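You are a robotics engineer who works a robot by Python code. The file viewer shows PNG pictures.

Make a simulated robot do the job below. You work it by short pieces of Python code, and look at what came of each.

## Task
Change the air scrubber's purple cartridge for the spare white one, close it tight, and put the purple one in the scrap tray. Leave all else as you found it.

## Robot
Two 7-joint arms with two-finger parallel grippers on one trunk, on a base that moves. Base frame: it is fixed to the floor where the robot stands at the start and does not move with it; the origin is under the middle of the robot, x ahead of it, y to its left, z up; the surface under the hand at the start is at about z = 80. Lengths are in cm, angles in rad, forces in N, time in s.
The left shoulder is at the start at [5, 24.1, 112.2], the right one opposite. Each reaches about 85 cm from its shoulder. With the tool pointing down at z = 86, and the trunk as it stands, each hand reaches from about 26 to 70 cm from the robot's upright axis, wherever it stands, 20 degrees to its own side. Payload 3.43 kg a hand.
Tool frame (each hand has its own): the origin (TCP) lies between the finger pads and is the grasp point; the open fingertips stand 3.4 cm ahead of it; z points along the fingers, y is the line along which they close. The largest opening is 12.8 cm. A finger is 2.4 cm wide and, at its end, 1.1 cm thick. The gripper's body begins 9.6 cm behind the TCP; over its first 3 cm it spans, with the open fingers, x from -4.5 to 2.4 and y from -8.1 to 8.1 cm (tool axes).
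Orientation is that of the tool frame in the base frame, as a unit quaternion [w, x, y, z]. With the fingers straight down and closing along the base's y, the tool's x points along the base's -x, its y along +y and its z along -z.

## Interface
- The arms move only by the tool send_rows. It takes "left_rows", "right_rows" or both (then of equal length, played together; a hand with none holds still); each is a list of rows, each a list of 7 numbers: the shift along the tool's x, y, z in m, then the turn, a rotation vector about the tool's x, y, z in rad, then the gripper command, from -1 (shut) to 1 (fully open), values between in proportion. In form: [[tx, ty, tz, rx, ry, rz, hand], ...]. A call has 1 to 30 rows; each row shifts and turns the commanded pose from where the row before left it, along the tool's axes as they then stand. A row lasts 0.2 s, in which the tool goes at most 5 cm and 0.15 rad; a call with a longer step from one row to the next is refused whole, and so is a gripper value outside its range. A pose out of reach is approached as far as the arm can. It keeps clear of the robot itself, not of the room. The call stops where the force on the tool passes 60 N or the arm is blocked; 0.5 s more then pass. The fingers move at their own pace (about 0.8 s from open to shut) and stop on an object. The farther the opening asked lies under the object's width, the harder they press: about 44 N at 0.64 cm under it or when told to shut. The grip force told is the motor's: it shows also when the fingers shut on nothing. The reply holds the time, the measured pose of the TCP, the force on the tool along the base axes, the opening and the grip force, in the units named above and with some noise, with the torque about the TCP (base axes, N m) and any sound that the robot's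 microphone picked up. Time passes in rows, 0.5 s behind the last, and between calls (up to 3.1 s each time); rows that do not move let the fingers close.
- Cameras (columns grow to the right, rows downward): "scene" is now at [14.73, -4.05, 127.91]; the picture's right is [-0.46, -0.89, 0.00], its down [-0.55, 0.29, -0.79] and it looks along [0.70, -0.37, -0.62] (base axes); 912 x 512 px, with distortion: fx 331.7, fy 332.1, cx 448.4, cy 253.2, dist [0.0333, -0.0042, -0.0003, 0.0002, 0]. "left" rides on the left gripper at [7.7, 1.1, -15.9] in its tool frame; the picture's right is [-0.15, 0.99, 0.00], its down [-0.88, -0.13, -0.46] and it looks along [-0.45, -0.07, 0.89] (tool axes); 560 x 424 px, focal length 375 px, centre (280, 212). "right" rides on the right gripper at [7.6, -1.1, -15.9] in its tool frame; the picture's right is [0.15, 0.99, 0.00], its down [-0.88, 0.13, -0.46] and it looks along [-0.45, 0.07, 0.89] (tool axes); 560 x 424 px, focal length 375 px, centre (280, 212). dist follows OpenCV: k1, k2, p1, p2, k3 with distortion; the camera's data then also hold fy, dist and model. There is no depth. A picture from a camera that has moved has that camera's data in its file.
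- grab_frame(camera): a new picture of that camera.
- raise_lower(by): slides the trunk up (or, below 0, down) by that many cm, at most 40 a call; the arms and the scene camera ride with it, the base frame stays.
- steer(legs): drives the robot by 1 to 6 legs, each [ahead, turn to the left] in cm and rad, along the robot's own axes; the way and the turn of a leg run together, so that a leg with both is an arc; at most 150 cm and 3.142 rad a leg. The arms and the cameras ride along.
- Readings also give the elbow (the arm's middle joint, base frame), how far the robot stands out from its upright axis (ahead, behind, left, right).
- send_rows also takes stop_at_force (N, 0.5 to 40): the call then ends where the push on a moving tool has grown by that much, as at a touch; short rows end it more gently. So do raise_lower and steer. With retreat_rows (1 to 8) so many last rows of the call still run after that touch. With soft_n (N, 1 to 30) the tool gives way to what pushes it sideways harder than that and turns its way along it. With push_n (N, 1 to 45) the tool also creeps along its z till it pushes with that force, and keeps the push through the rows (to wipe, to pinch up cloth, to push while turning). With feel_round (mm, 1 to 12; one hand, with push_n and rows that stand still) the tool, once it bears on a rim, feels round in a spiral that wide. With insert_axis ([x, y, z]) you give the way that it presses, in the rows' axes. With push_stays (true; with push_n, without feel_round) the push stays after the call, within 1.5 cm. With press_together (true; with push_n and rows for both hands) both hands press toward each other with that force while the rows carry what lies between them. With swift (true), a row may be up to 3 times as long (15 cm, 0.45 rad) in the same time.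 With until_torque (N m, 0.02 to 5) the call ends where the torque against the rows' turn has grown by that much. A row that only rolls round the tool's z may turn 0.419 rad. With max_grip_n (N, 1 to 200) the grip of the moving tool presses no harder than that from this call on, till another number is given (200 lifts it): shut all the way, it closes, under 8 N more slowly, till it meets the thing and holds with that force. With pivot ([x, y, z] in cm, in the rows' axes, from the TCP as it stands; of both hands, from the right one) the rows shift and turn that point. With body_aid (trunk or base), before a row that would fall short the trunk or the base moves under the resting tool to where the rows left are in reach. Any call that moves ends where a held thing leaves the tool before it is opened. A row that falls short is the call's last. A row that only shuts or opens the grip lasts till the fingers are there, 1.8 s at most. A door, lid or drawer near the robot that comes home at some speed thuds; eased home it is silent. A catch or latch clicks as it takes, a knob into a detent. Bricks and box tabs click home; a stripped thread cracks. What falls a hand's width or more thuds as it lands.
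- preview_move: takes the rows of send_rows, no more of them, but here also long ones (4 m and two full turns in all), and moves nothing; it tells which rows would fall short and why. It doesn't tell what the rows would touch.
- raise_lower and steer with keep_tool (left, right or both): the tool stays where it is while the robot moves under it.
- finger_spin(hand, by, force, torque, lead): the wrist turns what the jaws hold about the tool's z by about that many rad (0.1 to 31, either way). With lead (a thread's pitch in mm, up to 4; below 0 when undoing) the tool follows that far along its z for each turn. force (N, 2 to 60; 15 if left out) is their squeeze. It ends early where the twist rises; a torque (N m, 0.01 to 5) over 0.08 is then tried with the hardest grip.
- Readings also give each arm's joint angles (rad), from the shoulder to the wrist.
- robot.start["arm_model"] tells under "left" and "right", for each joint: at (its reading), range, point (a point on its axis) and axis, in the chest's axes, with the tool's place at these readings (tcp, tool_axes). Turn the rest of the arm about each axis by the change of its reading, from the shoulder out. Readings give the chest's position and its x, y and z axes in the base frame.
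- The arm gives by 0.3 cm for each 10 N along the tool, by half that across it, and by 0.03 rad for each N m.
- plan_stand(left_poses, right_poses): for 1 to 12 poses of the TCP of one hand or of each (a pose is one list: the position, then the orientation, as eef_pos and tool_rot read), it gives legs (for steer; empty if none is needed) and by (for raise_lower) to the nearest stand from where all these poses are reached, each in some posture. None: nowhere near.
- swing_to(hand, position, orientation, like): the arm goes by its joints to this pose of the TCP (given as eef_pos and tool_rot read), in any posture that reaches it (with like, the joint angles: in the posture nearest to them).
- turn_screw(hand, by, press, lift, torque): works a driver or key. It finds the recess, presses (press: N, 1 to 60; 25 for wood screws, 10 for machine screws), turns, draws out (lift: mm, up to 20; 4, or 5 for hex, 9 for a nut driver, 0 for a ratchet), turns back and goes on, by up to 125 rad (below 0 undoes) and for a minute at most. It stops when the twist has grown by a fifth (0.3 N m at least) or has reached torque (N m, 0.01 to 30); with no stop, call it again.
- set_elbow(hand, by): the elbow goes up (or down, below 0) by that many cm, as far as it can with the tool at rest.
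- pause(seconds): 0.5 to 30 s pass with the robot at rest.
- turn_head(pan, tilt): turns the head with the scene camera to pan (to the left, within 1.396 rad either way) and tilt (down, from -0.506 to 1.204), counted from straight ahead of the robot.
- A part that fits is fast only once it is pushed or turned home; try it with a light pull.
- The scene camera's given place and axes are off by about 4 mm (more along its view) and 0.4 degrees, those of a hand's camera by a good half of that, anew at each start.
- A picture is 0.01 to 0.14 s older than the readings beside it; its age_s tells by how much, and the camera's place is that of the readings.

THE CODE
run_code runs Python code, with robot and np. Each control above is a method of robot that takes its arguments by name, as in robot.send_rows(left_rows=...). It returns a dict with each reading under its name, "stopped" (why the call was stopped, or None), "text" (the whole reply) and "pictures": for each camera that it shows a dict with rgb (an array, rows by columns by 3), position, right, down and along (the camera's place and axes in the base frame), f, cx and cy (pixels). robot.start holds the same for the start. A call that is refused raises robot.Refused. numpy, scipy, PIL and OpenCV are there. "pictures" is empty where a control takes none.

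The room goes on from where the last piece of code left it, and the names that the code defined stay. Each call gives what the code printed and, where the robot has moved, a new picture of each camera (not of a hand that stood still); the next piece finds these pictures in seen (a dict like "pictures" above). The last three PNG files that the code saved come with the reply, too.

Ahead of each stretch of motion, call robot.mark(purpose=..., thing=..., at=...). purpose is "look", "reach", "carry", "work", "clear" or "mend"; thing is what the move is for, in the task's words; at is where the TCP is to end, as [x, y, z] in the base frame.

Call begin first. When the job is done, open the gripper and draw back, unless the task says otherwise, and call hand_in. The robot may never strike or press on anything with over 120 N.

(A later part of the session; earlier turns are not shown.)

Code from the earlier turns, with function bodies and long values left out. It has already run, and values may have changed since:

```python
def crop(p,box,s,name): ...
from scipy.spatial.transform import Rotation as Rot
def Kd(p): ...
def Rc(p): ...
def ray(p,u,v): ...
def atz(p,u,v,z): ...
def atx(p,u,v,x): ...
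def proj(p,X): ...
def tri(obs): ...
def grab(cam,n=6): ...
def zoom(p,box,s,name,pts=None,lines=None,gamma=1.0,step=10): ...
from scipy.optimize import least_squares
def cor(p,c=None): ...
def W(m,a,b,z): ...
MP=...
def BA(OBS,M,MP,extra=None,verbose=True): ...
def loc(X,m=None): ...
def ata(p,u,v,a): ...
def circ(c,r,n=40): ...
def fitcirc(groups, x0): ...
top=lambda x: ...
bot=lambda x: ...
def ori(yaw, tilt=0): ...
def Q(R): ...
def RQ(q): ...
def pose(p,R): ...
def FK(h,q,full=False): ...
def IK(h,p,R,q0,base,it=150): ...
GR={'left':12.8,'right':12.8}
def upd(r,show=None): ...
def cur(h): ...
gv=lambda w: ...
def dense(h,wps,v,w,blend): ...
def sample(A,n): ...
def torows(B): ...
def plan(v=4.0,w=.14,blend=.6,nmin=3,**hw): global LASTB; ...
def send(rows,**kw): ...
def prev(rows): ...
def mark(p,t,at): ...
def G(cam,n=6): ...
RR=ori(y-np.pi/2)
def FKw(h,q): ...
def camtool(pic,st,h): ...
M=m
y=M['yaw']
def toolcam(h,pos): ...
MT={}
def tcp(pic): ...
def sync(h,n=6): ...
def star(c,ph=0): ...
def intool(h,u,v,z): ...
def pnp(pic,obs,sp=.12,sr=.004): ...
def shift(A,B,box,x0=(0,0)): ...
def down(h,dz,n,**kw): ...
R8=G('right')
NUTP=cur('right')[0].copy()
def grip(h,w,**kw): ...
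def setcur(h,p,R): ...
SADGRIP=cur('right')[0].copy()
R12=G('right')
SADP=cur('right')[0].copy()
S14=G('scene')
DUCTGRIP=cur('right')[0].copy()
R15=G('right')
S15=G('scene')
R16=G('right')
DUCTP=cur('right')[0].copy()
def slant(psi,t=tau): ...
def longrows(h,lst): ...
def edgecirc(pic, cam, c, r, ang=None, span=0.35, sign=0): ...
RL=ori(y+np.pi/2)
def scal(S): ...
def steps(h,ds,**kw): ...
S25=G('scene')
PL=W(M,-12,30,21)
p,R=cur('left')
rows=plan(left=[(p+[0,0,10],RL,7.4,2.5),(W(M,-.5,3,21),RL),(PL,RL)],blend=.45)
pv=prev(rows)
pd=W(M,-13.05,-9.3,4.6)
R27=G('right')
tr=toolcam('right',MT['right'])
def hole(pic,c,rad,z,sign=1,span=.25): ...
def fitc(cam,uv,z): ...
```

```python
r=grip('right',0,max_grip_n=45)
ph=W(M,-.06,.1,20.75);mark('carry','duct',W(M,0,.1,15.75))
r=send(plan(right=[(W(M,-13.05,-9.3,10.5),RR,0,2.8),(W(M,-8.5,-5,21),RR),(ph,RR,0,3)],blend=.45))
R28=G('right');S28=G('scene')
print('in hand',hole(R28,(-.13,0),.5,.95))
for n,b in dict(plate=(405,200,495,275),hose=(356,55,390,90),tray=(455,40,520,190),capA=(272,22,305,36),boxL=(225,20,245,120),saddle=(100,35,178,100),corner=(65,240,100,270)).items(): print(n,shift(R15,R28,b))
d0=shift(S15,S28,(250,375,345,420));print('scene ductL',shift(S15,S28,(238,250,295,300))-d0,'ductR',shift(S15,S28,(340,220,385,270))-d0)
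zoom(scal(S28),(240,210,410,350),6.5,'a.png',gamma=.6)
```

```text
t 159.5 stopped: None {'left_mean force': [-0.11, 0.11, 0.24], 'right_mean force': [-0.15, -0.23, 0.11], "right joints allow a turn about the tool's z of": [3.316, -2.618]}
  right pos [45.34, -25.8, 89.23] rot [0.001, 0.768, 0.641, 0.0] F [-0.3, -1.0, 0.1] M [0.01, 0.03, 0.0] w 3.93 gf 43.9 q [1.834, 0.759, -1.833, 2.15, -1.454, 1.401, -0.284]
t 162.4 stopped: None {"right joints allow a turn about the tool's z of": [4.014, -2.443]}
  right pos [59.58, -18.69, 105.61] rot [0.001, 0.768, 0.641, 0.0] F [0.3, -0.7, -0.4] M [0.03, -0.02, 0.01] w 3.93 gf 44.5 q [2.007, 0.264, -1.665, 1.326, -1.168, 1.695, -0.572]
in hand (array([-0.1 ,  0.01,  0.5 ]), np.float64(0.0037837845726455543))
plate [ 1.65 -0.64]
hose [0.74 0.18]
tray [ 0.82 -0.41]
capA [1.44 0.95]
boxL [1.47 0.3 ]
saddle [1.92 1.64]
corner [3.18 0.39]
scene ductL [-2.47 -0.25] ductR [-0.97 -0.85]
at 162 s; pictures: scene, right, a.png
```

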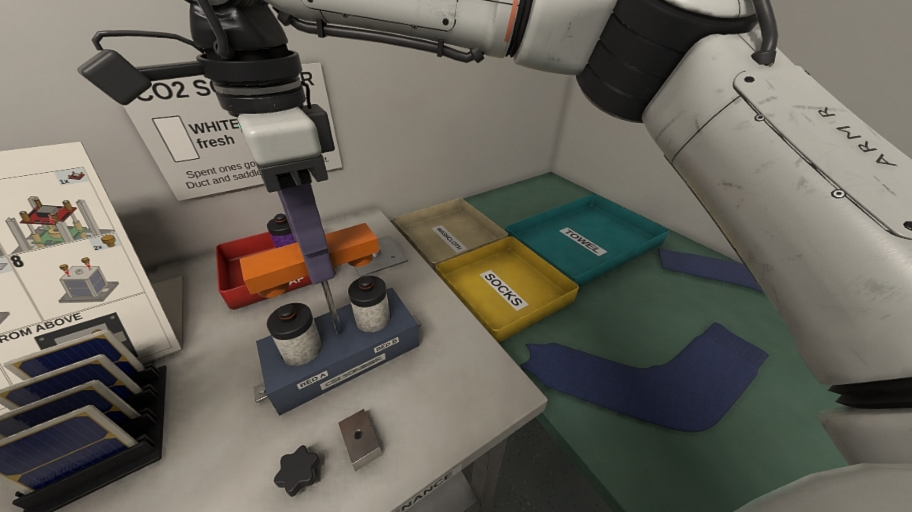

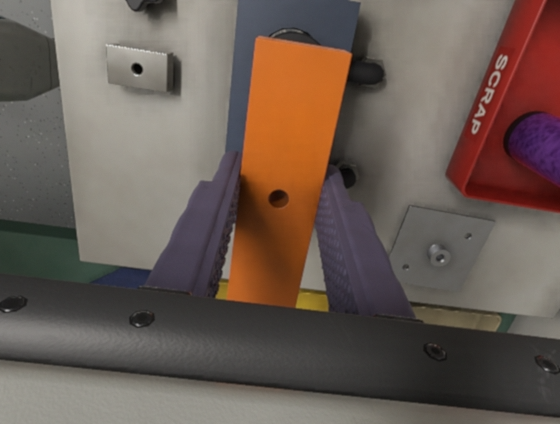

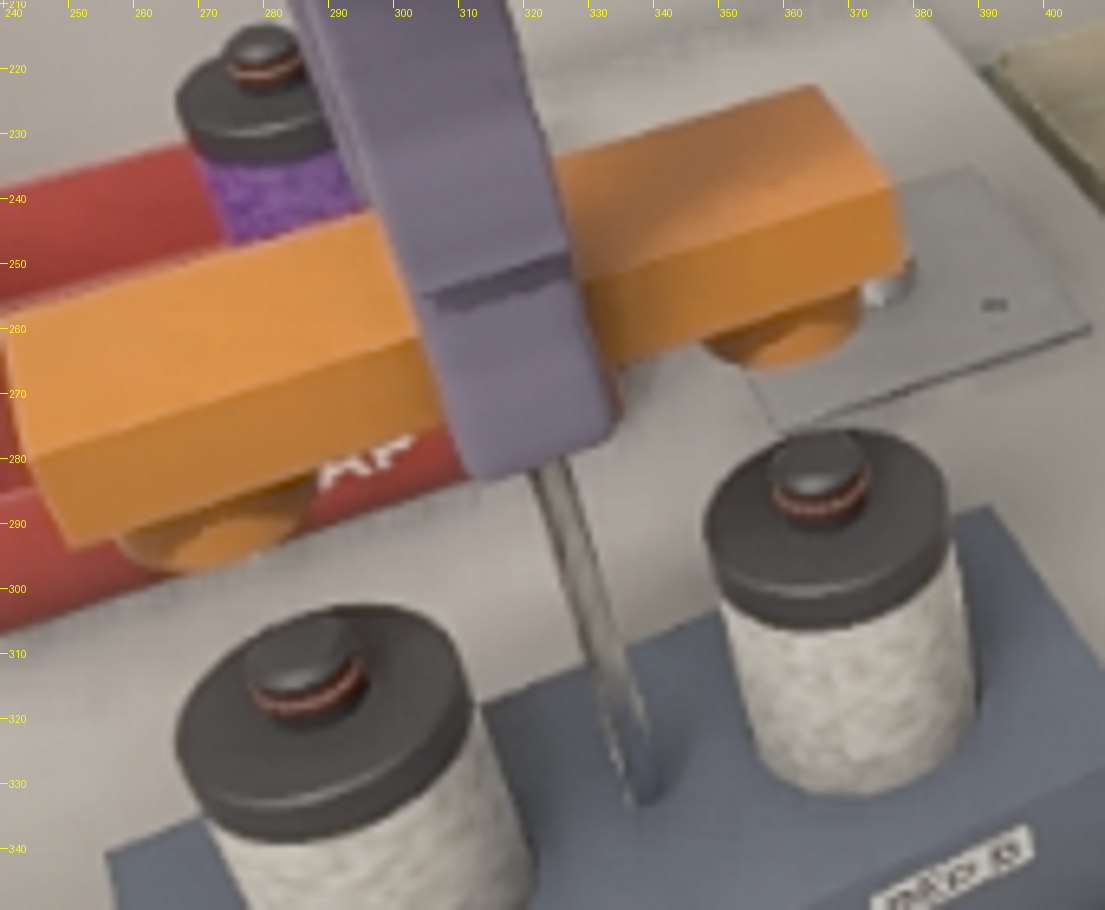

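```python
r=steps('right',[(.07,-.12,-.35),(0,0,-.45),(0,0,-.45),(0,0,-.3),(0,0,-.3),(0,0,-.3)]+[(0,0,-.45)]*4+[(0,0,-.25)]*7,stop_at_force=7)
print(loc(cur('right')[0]),loc(DUCTGRIP))
R29=G('right');S29=G('scene')
print('in hand',hole(R29,(-.13,0),.5,.95))
d0=shift(S14,S29,(250,375,345,420));print('scene ductL',shift(S14,S29,(255,285,295,328))-d0,'ductR',shift(S14,S29,(350,250,388,285))-d0)
zoom(scal(S29),(240,230,410,370),6.5,'a.png',gamma=.6,pts=[MP[k](M) for k in MP if k[0] in 'de'])
zoom(R29,(235,160,325,240),8,'b.png',gamma=.6)
```

```text
t 166.4 stopped: stopped in row 17 (right hand): the force on the tool changed by as much as was asked; the commanded pose now lies on the row's line, as far along as the tool got {"right joints allow a turn about the tool's z of": [4.014, -2.443], 'stopped in row 17 (right hand)': "the force on the tool changed by as much as was asked; the commanded pose now lies on the row's line, as far along as the tool got"}
  right pos [59.63, -18.87, 100.61] rot [0.002, 0.768, 0.641, 0.001] F [0.5, 0.0, 0.7] M [-0.01, -0.02, -0.03] w 3.93 gf 44.1 q [1.93, 0.293, -1.7, 1.41, -1.23, 1.604, -0.538]
[-0.06  0.05 15.81] [-0.12  0.05 15.8 ]
in hand (array([-0.1 ,  0.  ,  0.51]), np.float64(0.007564923381620348))
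scene ductL [-0.47 -0.12] ductR [-0.13  0.06]
at 166 s; pictures: scene, right, a.png, b.png
```

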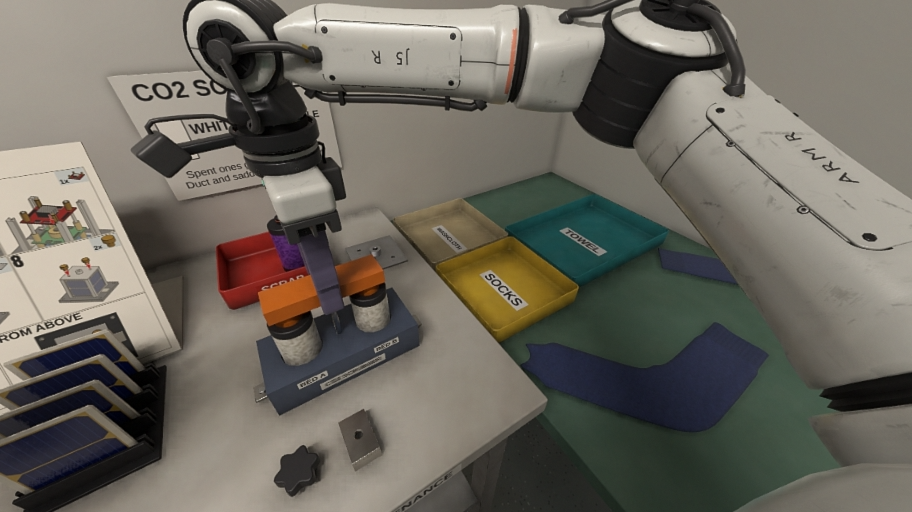

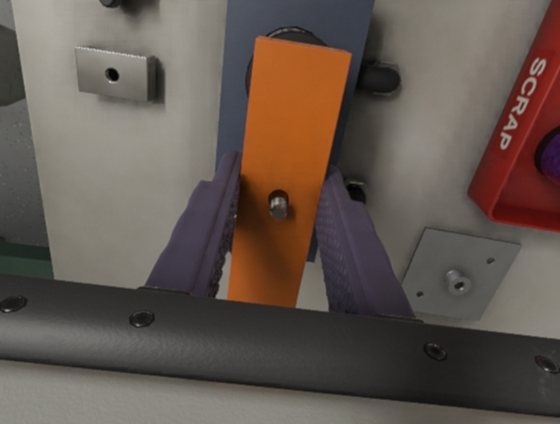

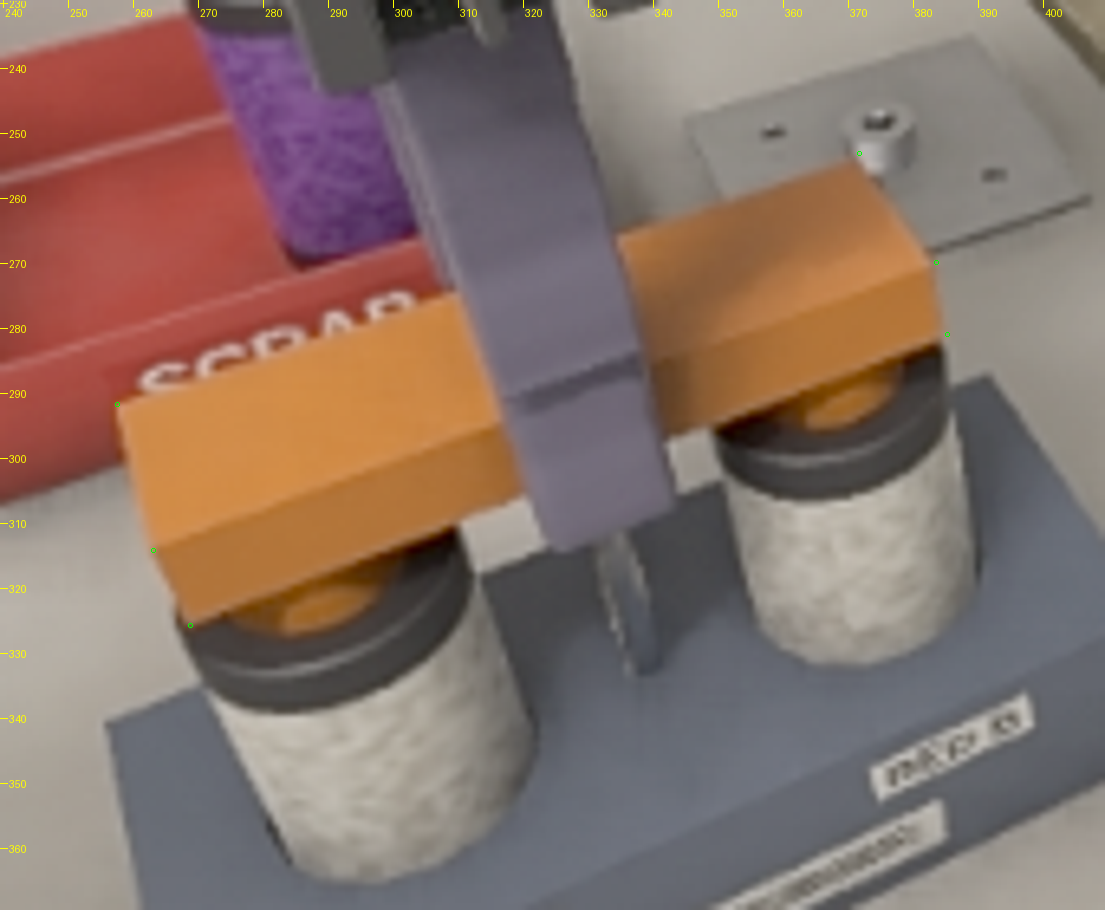

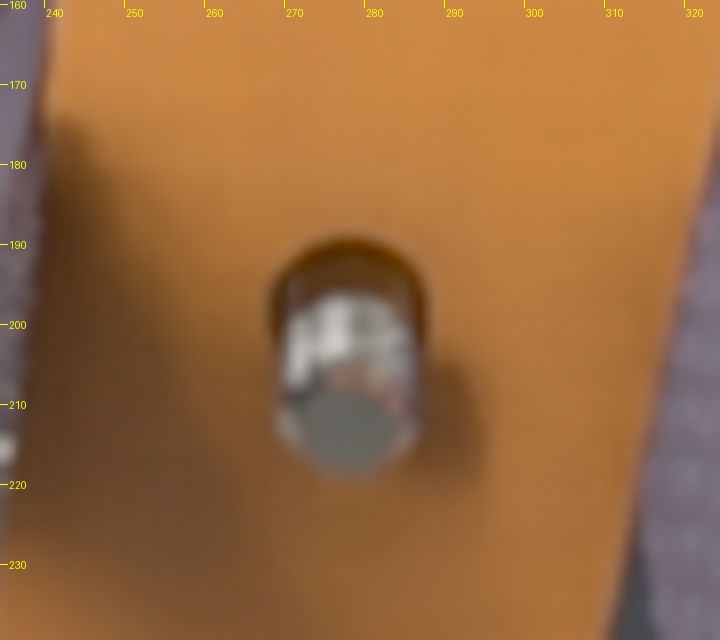

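```python
mark('clear','duct',W(M,0,0,21.3))
grip('right',7.2)
ls=loc(SADP);print(ls)
psd=W(M,-13.05,2.3,3.7);mark('reach','saddle',psd)
r=send(plan(right=[(W(M,0,0,21.5),RR,7.2,2),(W(M,-9,1.5,21.5),RR,7.2,3.3),(W(M,-13.05,2.3,10),RR),(psd,RR,7.2,2.2)],blend=.4))
R30=G('right');S30=G('scene')
print('shift vs put down',shift(R12,R30,(240,170,320,230)))
zoom(cor(R30),(190,100,370,260),5,'b.png',gamma=.6)
```

```text
t 167.2 stopped: None {'left_mean force': [-0.46, 0.01, 0.42], 'right_mean force': [0.21, -0.23, 0.28], "right joints allow a turn about the tool's z of": [4.014, -2.443]}
  right pos [59.62, -18.88, 100.6] rot [0.001, 0.768, 0.641, 0.0] F [-0.6, -0.1, 1.1] M [0.03, -0.02, -0.01] w 7.25 gf 0.0 q [1.929, 0.293, -1.7, 1.41, -1.23, 1.604, -0.538]
[-13.07   2.25   3.59]
t 170.5 stopped: None {"right joints allow a turn about the tool's z of": [3.665, -2.967]}
  right pos [47.27, -14.32, 88.44] rot [0.001, 0.768, 0.641, 0.0] F [-0.3, -0.6, -0.1] M [0.01, 0.01, -0.01] w 7.25 gf 0.1 q [1.819, 0.358, -1.822, 1.988, -1.419, 1.332, -0.056]
shift vs put down [ 0.63 -0.48]
at 171 s; pictures: scene, right, b.png
```

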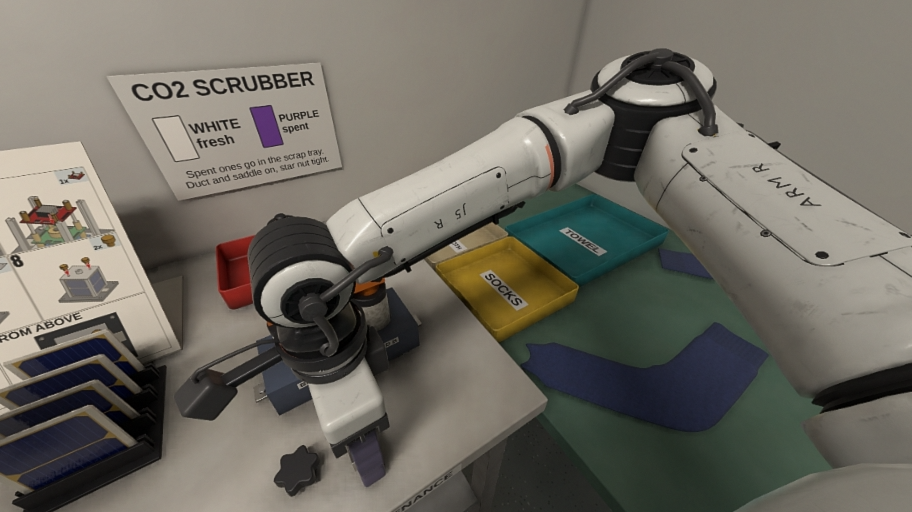

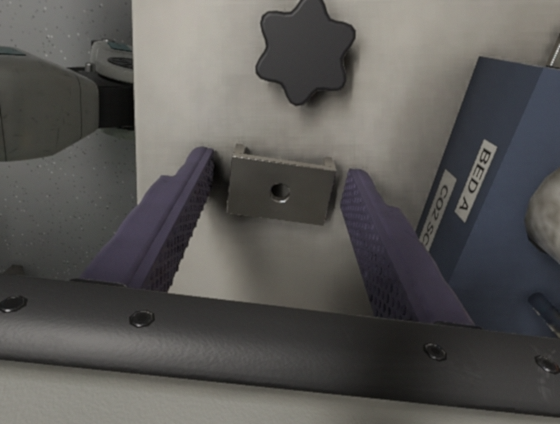

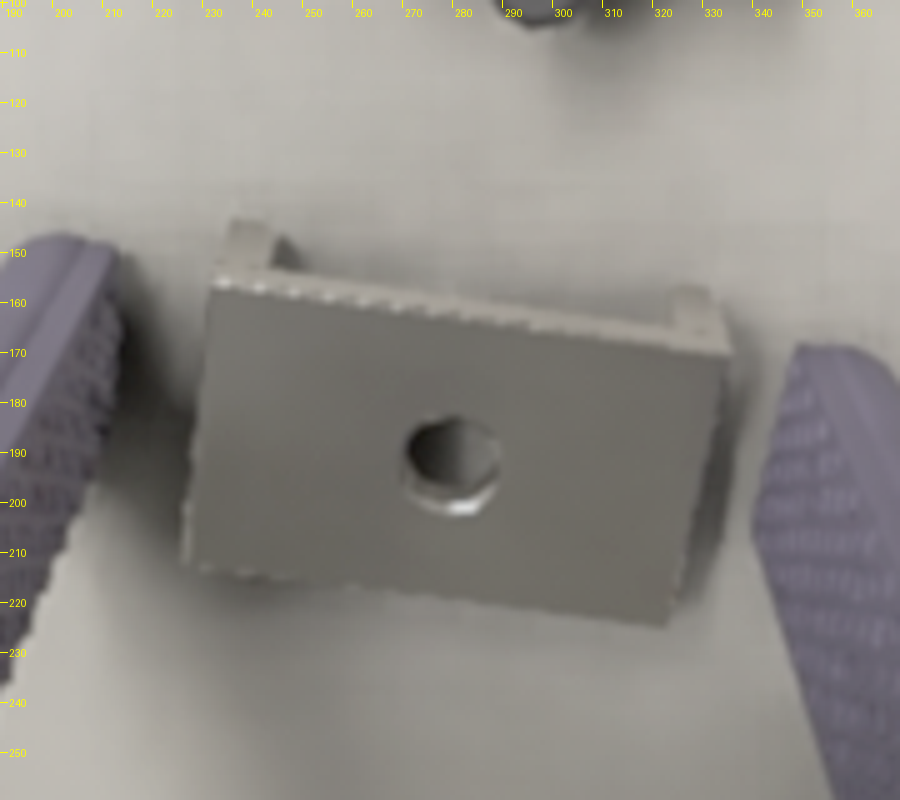

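```python
r=grip('right',0,max_grip_n=25)
mark('carry','saddle',W(M,0,.08,17.0))
r=send(plan(right=[(W(M,-13.05,2.3,10.5),RR,0,2.8),(W(M,-8.5,1.5,21.6),RR),(W(M,0,.08,21.6),RR,0,3),(W(M,0,.08,19.0),RR,0,1.6)],blend=.4))
R31=G('right');S31=G('scene')
zoom(cor(R31),(190,20,370,290),4,'b.png',gamma=.6,pts=[MP[k](M) for k in MP if k[0] in 'dFB'])
print('in hand',shift(R12,R31,(232,150,330,175)))
```

```text
t 172.0 stopped: None {'left_mean force': [0.13, 0.01, 0.15], 'right_mean force': [-0.04, -0.2, -0.16], "right joints allow a turn about the tool's z of": [3.665, -2.967]}
  right pos [47.27, -14.34, 88.44] rot [0.0, 0.768, 0.64, -0.001] F [0.0, -0.7, 0.4] M [-0.02, -0.01, 0.03] w 5.18 gf 22.4 q [1.819, 0.358, -1.822, 1.988, -1.419, 1.332, -0.056]
t 174.9 stopped: None {"right joints allow a turn about the tool's z of": [4.014, -2.443]}
  right pos [59.75, -18.82, 103.73] rot [-0.001, 0.769, 0.64, 0.0] F [0.0, 0.5, -1.6] M [0.01, 0.02, 0.05] w 5.18 gf 22.4 q [1.969, 0.278, -1.667, 1.356, -1.199, 1.665, -0.559]
in hand [0.24 0.75]
at 175 s; pictures: scene, right, b.png
```

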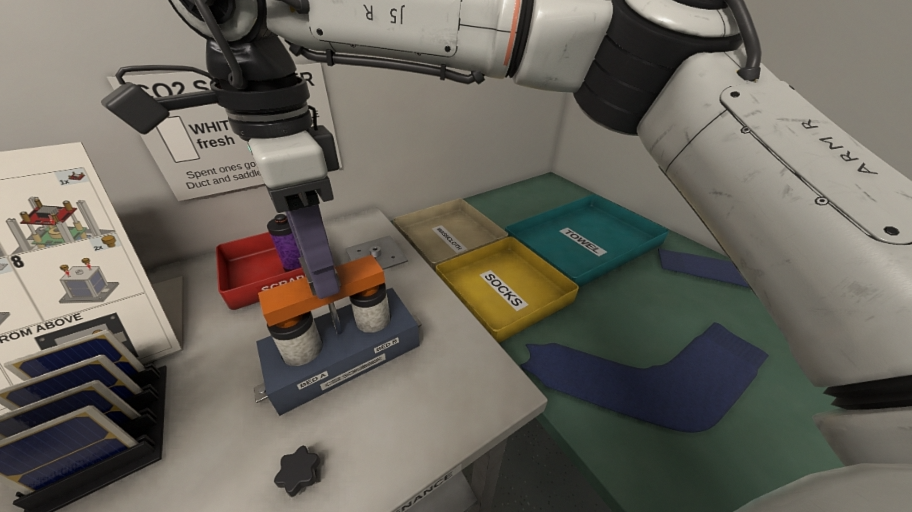

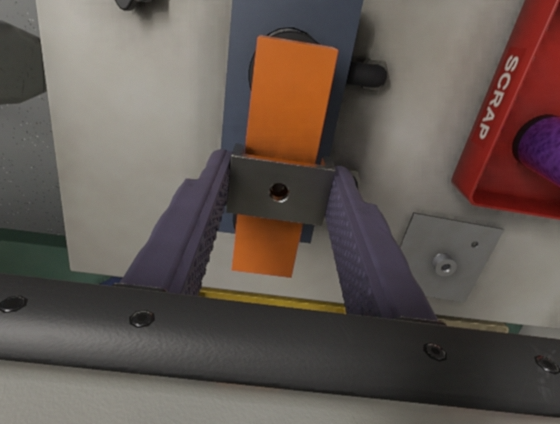

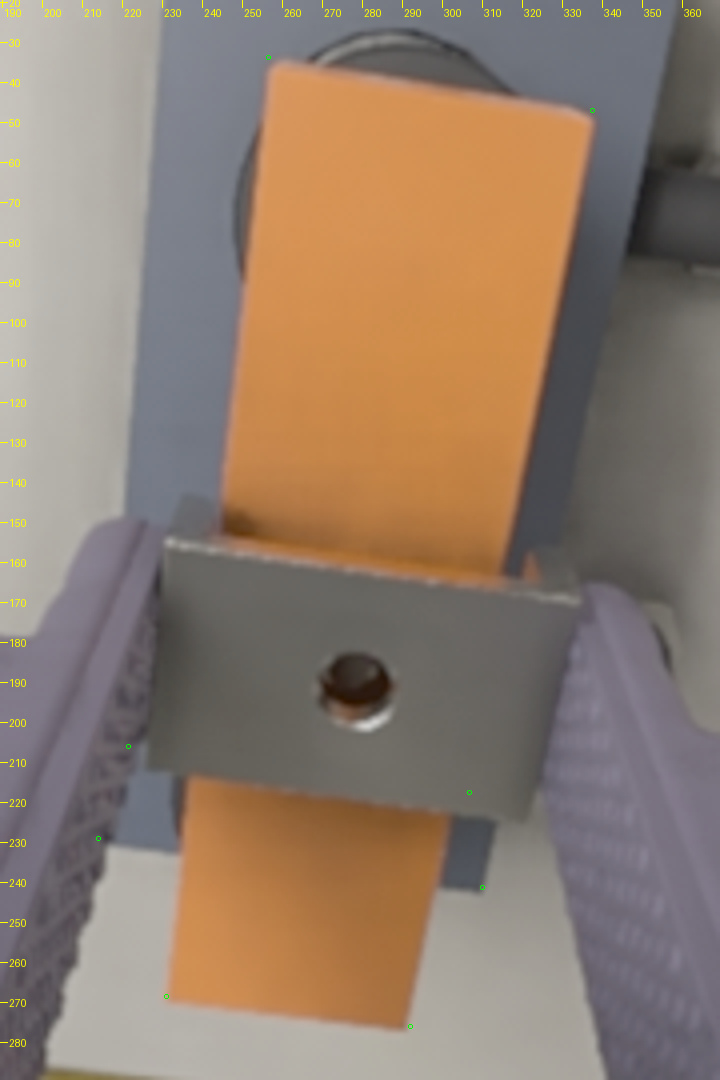

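```python
def ductfit(uvs):
    L=np.array([[7.04,-2.02],[7.04,2.02],[-7.04,-2.02],[-7.04,2.02]])
    def f(x):
        c,s=np.cos(x[3]),np.sin(x[3]);P=np.c_[L@np.array([[c,s],[-s,c]])+x[:2],np.full(4,x[2])];return (proj(tr,P)-uvs).ravel()
    s=least_squares(f,[0,0,4,0]);return s.x,np.abs(s.fun).max()
x9,_=ductfit(np.array([(262.5,31),(336,41.5),(240.5,246.5),(295.5,253)]));print('earlier: duct',x9,'rod tip',intool('right',281,166,x9[2]-1.4))
x,e=ductfit(np.array([(256.6,36),(338,48.8),(231,269.3),(291.5,277.2)]));sh=intool('right',278.7,192.3,1.7);print('duct',x,e,'saddle hole',sh)
print('R29 tip-hole',intool('right',278,213,.95-1.4)-[-.1,0,0])
db=x[0]-.08-sh[0];da=x[1]-sh[1];print(da,db)
if max(abs(da),abs(db))<.3:
    r=steps('right',[(da*.8,db*.8,-.25)]+[(0,0,-.25)]*9,stop_at_force=5)
    print(loc(cur('right')[0]),loc(SADGRIP))
    R32=G('right');zoom(cor(R32),(190,100,370,260),5,'b.png',gamma=.6)
```

```text
earlier: duct [ 0.09  0.17  6.89 -0.01] rod tip [-0.01  0.14  5.49]
duct [-0.14 -0.08  4.29  0.  ] 0.3629870136239788 saddle hole [-0.09  0.03  1.7 ]
R29 tip-hole [-0.09  0.02 -0.45]
-0.11142473927122121 -0.13044772774277114
t 177.6 stopped: stopped in row 10 (right hand): the force on the tool changed by as much as was asked; the commanded pose now lies on the row's line, as far along as the tool got {"right joints allow a turn about the tool's z of": [4.014, -2.443], 'stopped in row 10 (right hand)': "the force on the tool changed by as much as was asked; the commanded pose now lies on the row's line, as far along as the tool got"}
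  right pos [59.49, -18.91, 101.74] rot [0.0, 0.768, 0.641, 0.001] F [-0.5, 0.3, 0.5] M [-0.01, 0.0, 0.03] w 5.18 gf 22.9 q [1.939, 0.293, -1.679, 1.4, -1.223, 1.63, -0.541]
[-0.19 -0.01 16.94] [ 0.13 -0.01 16.97]
at 178 s; pictures: scene, right, b.png
```

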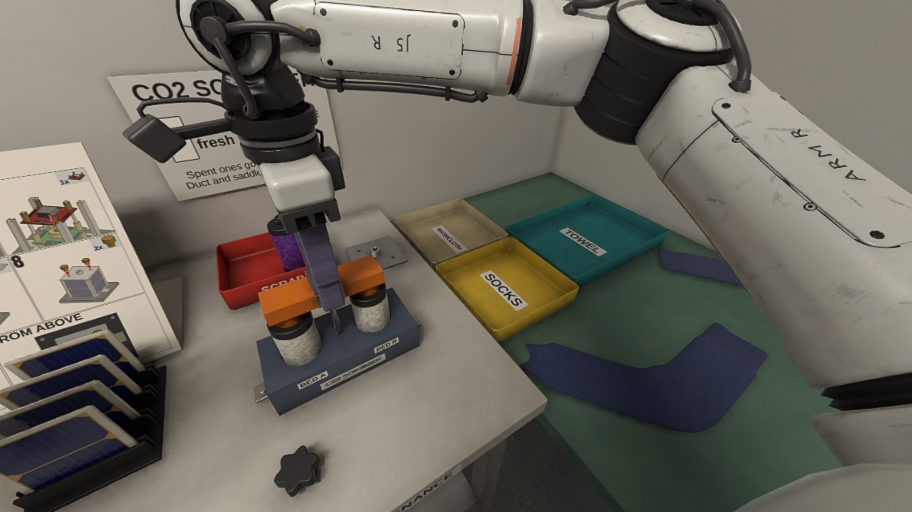

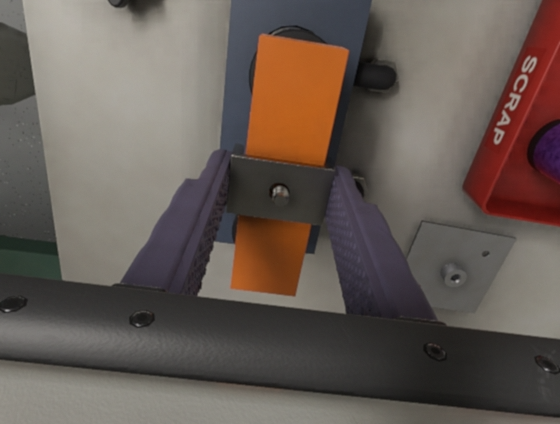

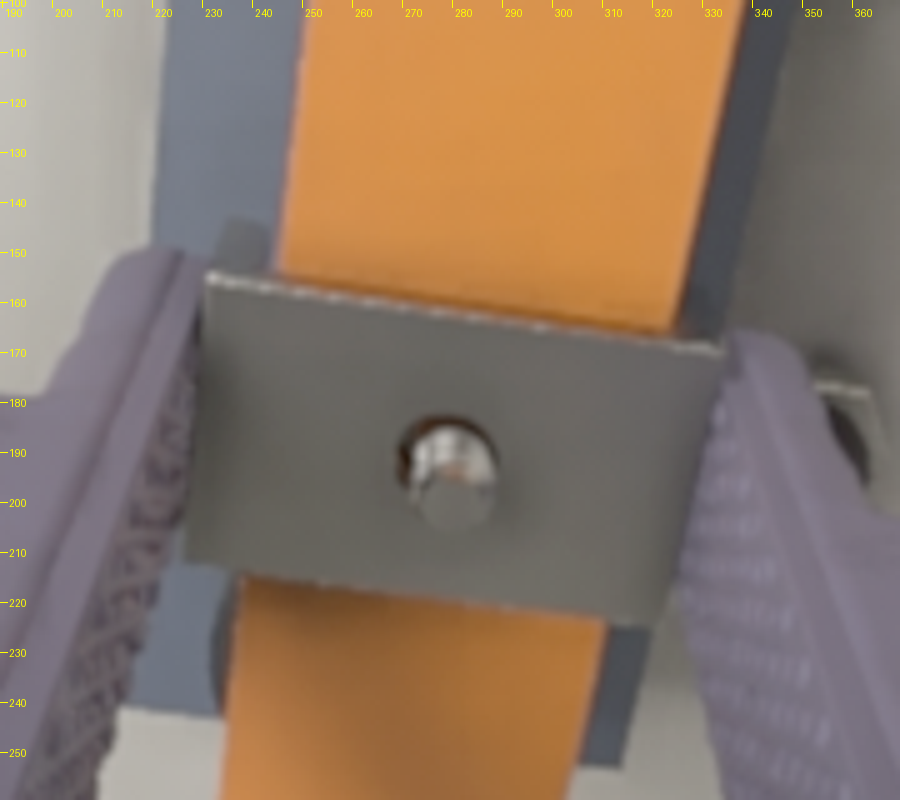

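```python
mark('clear','saddle',W(M,0,0,21.3))
grip('right',7.2)
print(loc(NUTP))
pnu=W(M,-13.0,9.0,4.2);mark('reach','star nut',pnu)
rows=plan(right=[(W(M,0,0,21.5),RR,7.2,2),(W(M,-9,5,21.3),RR,7.2,3.3),(W(M,-13,9,10.5),RR,6.2),(pnu,RR,6.2,2.2)],blend=.4);pv=prev(rows)
if 'every row' in pv['text']:
    r=send(rows)
    R33=G('right');S33=G('scene')
    print('shift vs put down',shift(R8,R33,(248,140,308,235)))
    zoom(cor(R33),(190,100,370,260),5,'b.png',gamma=.6)
```

```text
t 178.2 stopped: None {'left_mean force': [-0.39, 0.17, -0.02], 'right_mean force': [0.06, -0.15, 0.17], "right joints allow a turn about the tool's z of": [4.014, -2.443]}
  right pos [59.49, -18.9, 101.73] rot [0.0, 0.768, 0.641, 0.001] F [-0.1, -0.5, 0.6] M [-0.02, 0.01, 0.02] w 7.17 gf 0.1 q [1.939, 0.293, -1.679, 1.4, -1.223, 1.63, -0.541]
[-13.01   9.1    4.19]
preview {'right_rows': 15} every row is in reach
t 181.6 stopped: None {"right joints allow a turn about the tool's z of": [3.491, -2.967]}
  right pos [48.45, -7.69, 89.04] rot [0.001, 0.768, 0.641, 0.0] F [0.3, 0.7, 0.5] M [-0.02, 0.01, 0.03] w 6.36 gf 0.0 q [1.834, 0.138, -1.805, 1.827, -1.363, 1.319, -0.005]
shift vs put down [0.39 0.73]
at 182 s; pictures: scene, right, b.png
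```

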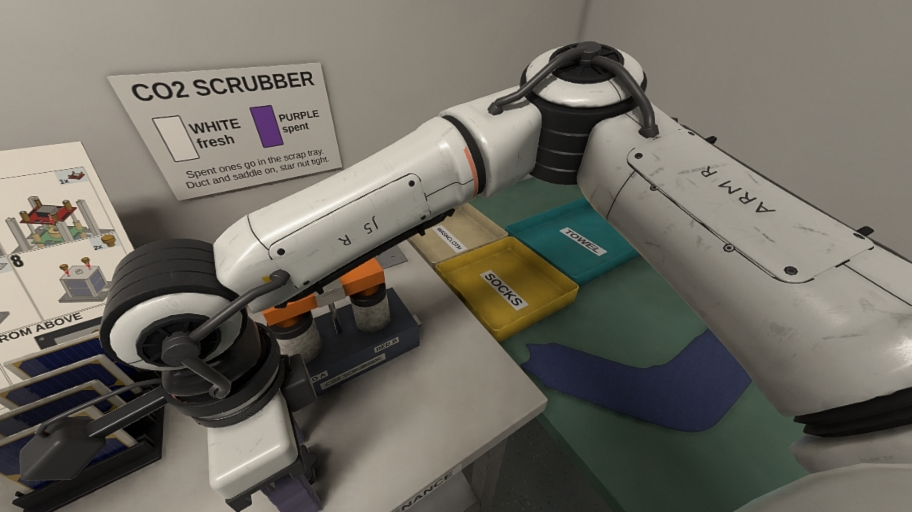

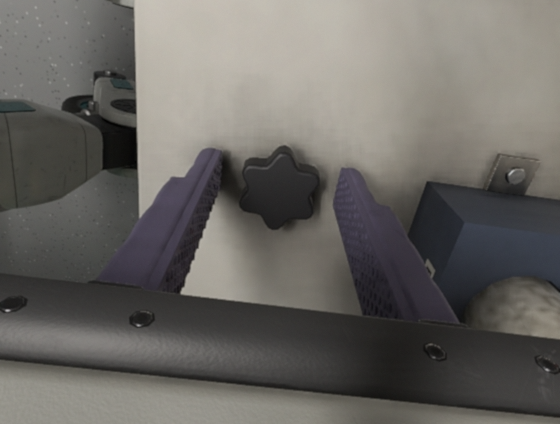

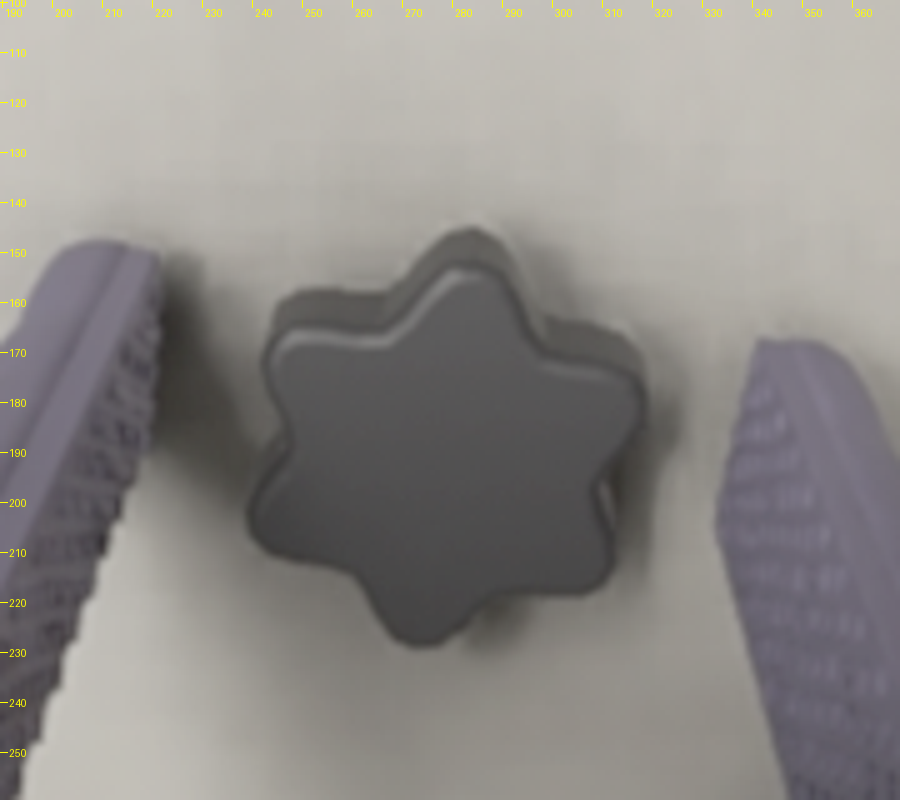

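```python
r=grip('right',0,max_grip_n=25)
mark('carry','star nut',W(M,0,0,20.0))
r=send(plan(right=[(W(M,-13,9,10.5),RR,0,2.8),(W(M,-8.5,5,22.2),RR),(W(M,-.03,-.03,22.2),RR,0,3),(W(M,-.03,-.03,20.9),RR,0,1.2)],blend=.4))
R34=G('right');S34=G('scene')
zoom(cor(R34),(190,15,370,275),4.5,'b.png',gamma=.6)
zoom(scal(S34),(280,230,370,330),9,'a.png',gamma=.6,lines=[star(W(M,0,0,19.3))])
```

```text
t 183.4 stopped: None {'left_mean force': [0.14, 0.03, 0.01], 'right_mean force': [0.06, 0.03, 0.22], "right joints allow a turn about the tool's z of": [3.491, -2.967]}
  right pos [48.46, -7.71, 89.03] rot [0.001, 0.768, 0.641, 0.0] F [-0.6, -0.3, 0.1] M [0.01, 0.0, 0.05] w 3.89 gf 26.1 q [1.833, 0.138, -1.805, 1.827, -1.363, 1.319, -0.005]
t 186.4 stopped: None {"right joints allow a turn about the tool's z of": [4.014, -2.443]}
  right pos [59.76, -18.94, 105.59] rot [-0.001, 0.768, 0.64, 0.0] F [0.5, 0.7, -0.8] M [0.01, 0.03, 0.01] w 3.89 gf 25.8 q [1.988, 0.269, -1.642, 1.318, -1.187, 1.707, -0.579]
at 186 s; pictures: scene, right, b.png, a.png
```

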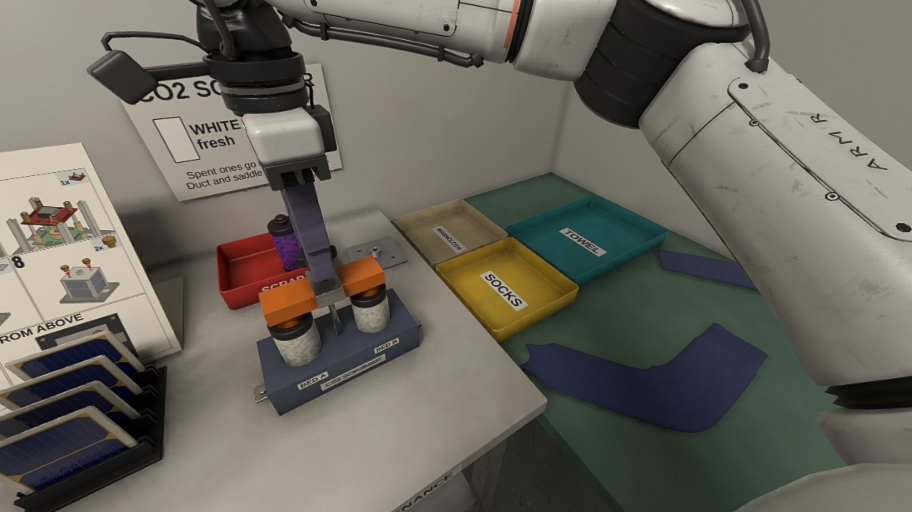

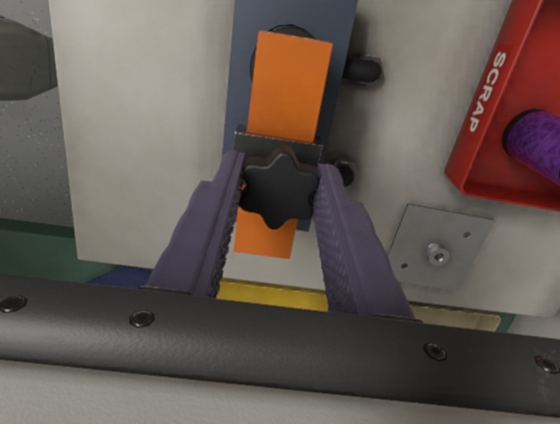

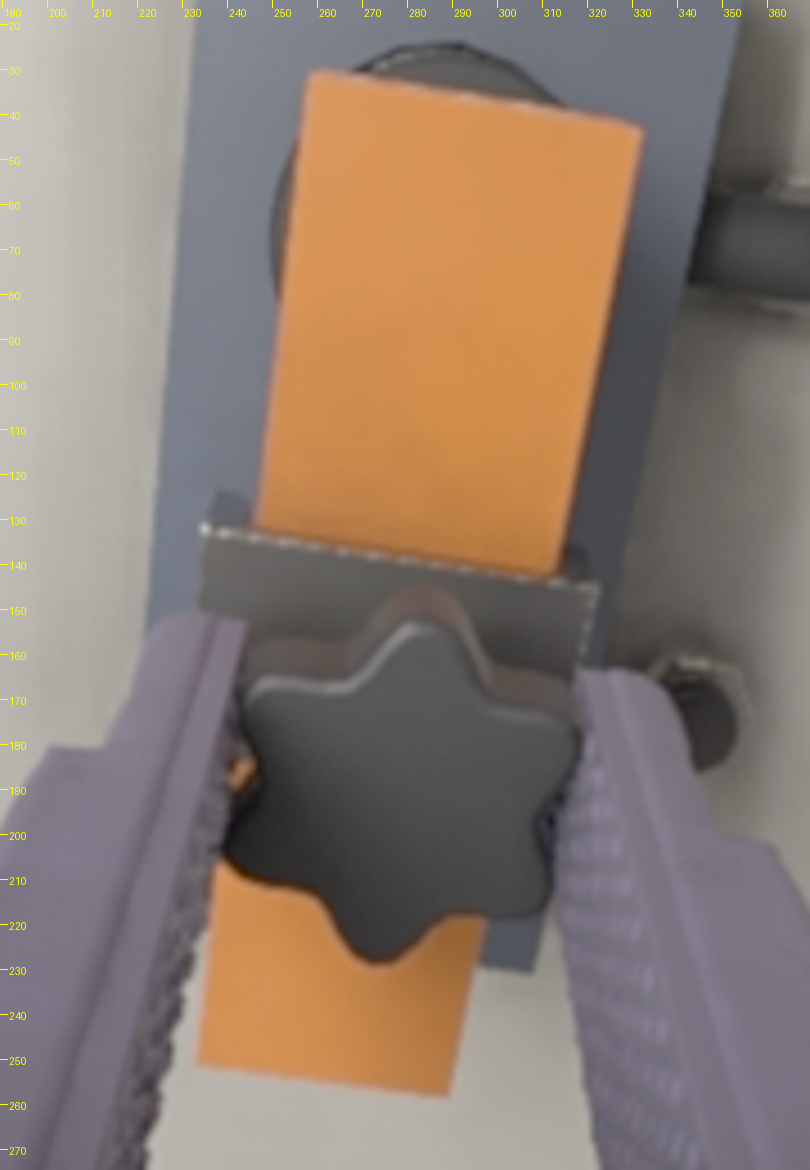

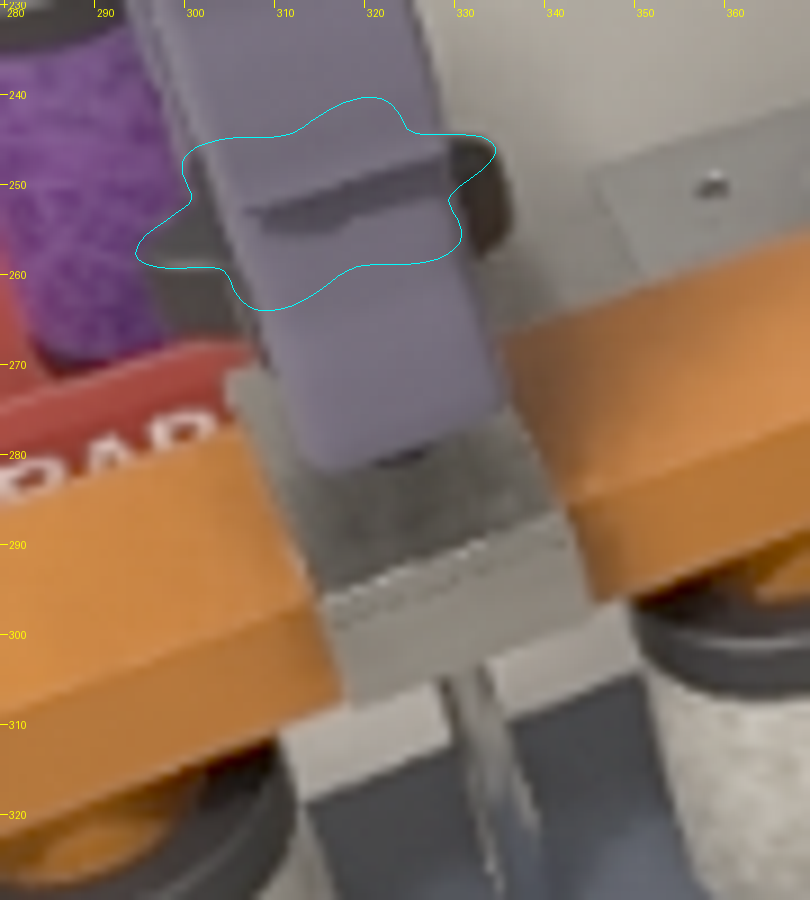

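```python
x,e=ductfit(np.array([(257.8,30.3),(332.6,42.3),(233.2,251.3),(289.3,258.5)]));nh=intool('right',277.9,191,1.55);print('duct',x,e,'nut',nh)
db=x[0]-.12-nh[0];da=x[1]-nh[1];print(da,db)
if max(abs(da),abs(db))<.3:
    r=steps('right',[(da*.6,db*.6,-.2)]+[(0,0,-.17)]*8,stop_at_force=5)
    print(loc(cur('right')[0]))
    R35=G('right');S35=G('scene');zoom(cor(R35),(190,15,370,275),4.5,'b.png',gamma=.6)
    print('in hand',shift(R34,R35,(250,150,305,215)))
    zoom(scal(S35),(280,230,370,330),9,'a.png',gamma=.6,lines=[star(W(M,0,0,18.3))])
```

```text
duct [ 0.06 -0.18  6.16  0.01] 0.523021396998729 nut [ 0.04 -0.03  1.55]
-0.14502968325704535 -0.09659281676650941
t 188.2 stopped: stopped in row 6 (right hand): the force on the tool changed by as much as was asked; the commanded pose now lies on the row's line, as far along as the tool got {"right joints allow a turn about the tool's z of": [4.014, -2.443], 'stopped in row 6 (right hand)': "the force on the tool changed by as much as was asked; the commanded pose now lies on the row's line, as far along as the tool got"}
  right pos [59.6, -18.96, 104.71] rot [-0.001, 0.768, 0.64, 0.0] F [-1.4, 0.5, 0.4] M [0.02, -0.02, 0.04] w 3.89 gf 25.6 q [1.976, 0.276, -1.648, 1.342, -1.196, 1.691, -0.565]
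[-0.08 -0.04 19.91]
in hand [-0.19 -0.02]
at 188 s; pictures: scene, right, b.png, a.png
```

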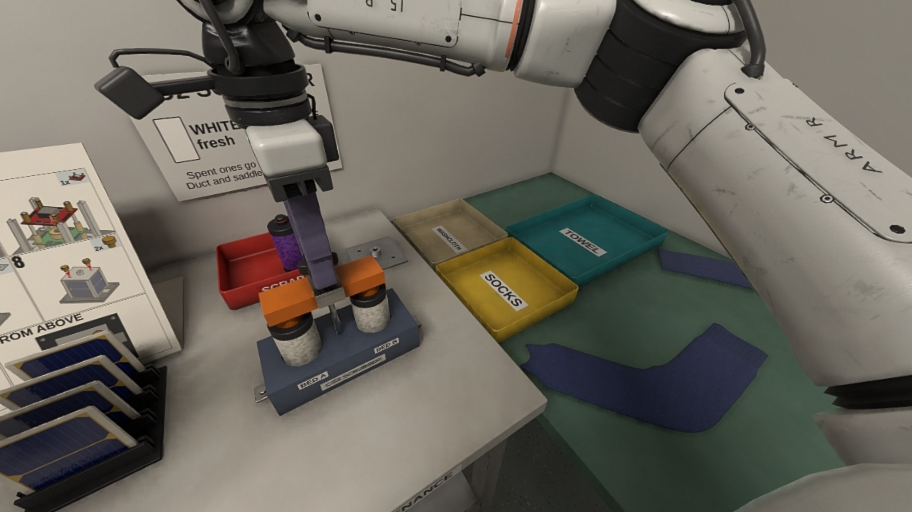

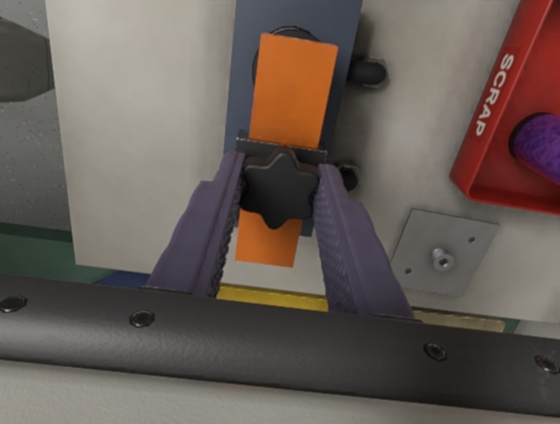

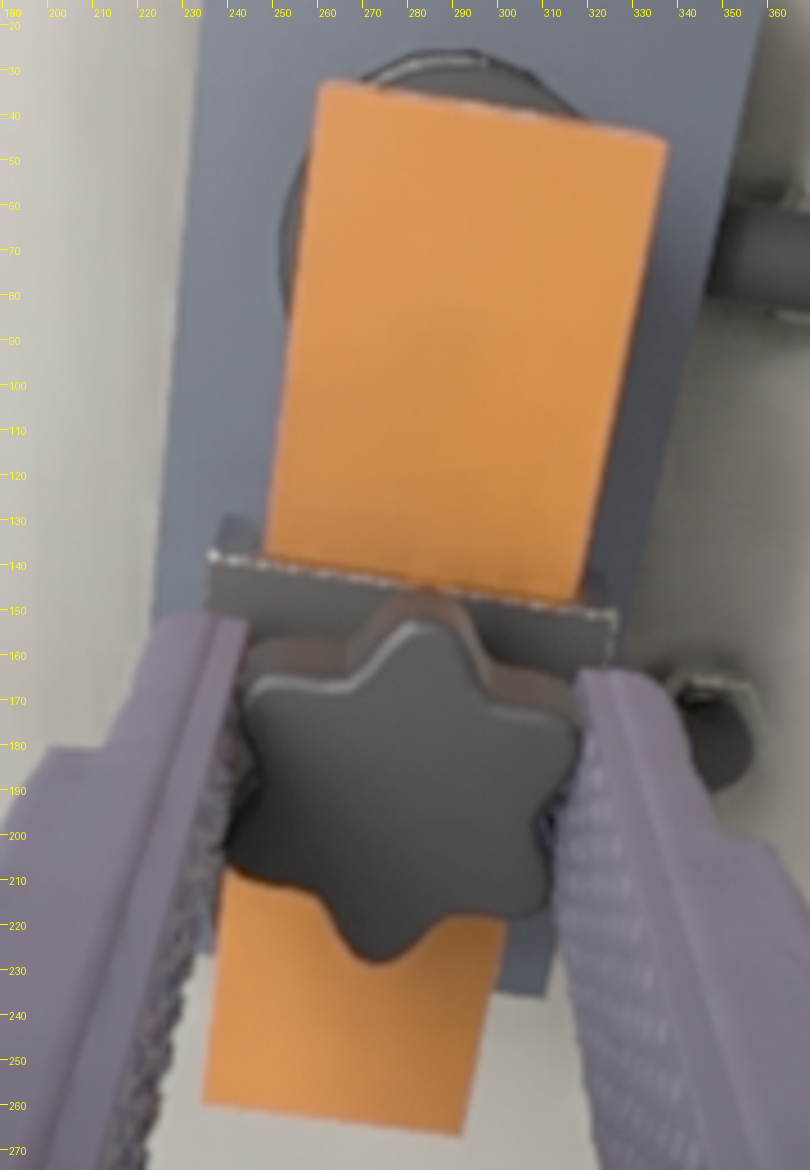

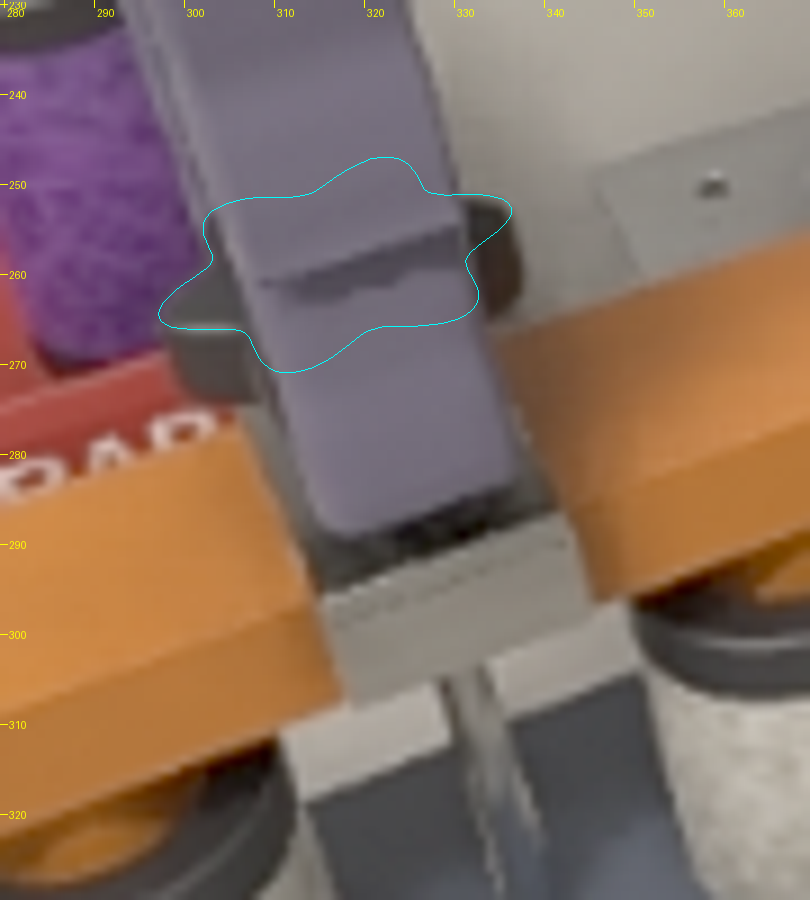

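```python
mark('work','star nut',W(M,0,0,19.4))
r=upd(robot.finger_spin(hand='right',by=29.32,force=15,lead=1.25),['right'])
R36=G('right');S36=G('scene');print(loc(cur('right')[0]))
zoom(cor(R36),(170,80,390,300),4.5,'b.png',gamma=.6)
zoom(scal(S36),(280,230,370,330),9,'a.png',gamma=.6,lines=[star(W(M,0,0,M['nz']))])
```

```text
t 263.5 stopped: it turns too hard, or the strokes slip, at about 0.49 N m {'left_mean force': [-0.12, -0.18, 0.15], 'right_mean force': [0.07, -0.03, -0.16], 'fingers rolled': 25.726, 'strokes': 12}
  right pos [59.63, -18.93, 104.12] rot [-0.001, 0.928, 0.372, 0.003] F [-1.3, 0.3, -0.2] M [0.0, 0.0, 0.0] w 5.95 gf 0.1 q [1.913, 0.286, -1.567, 1.361, -1.267, 1.73, 0.089]
[-0.05 -0.01 19.32]
at 264 s; pictures: scene, right, b.png, a.png
```

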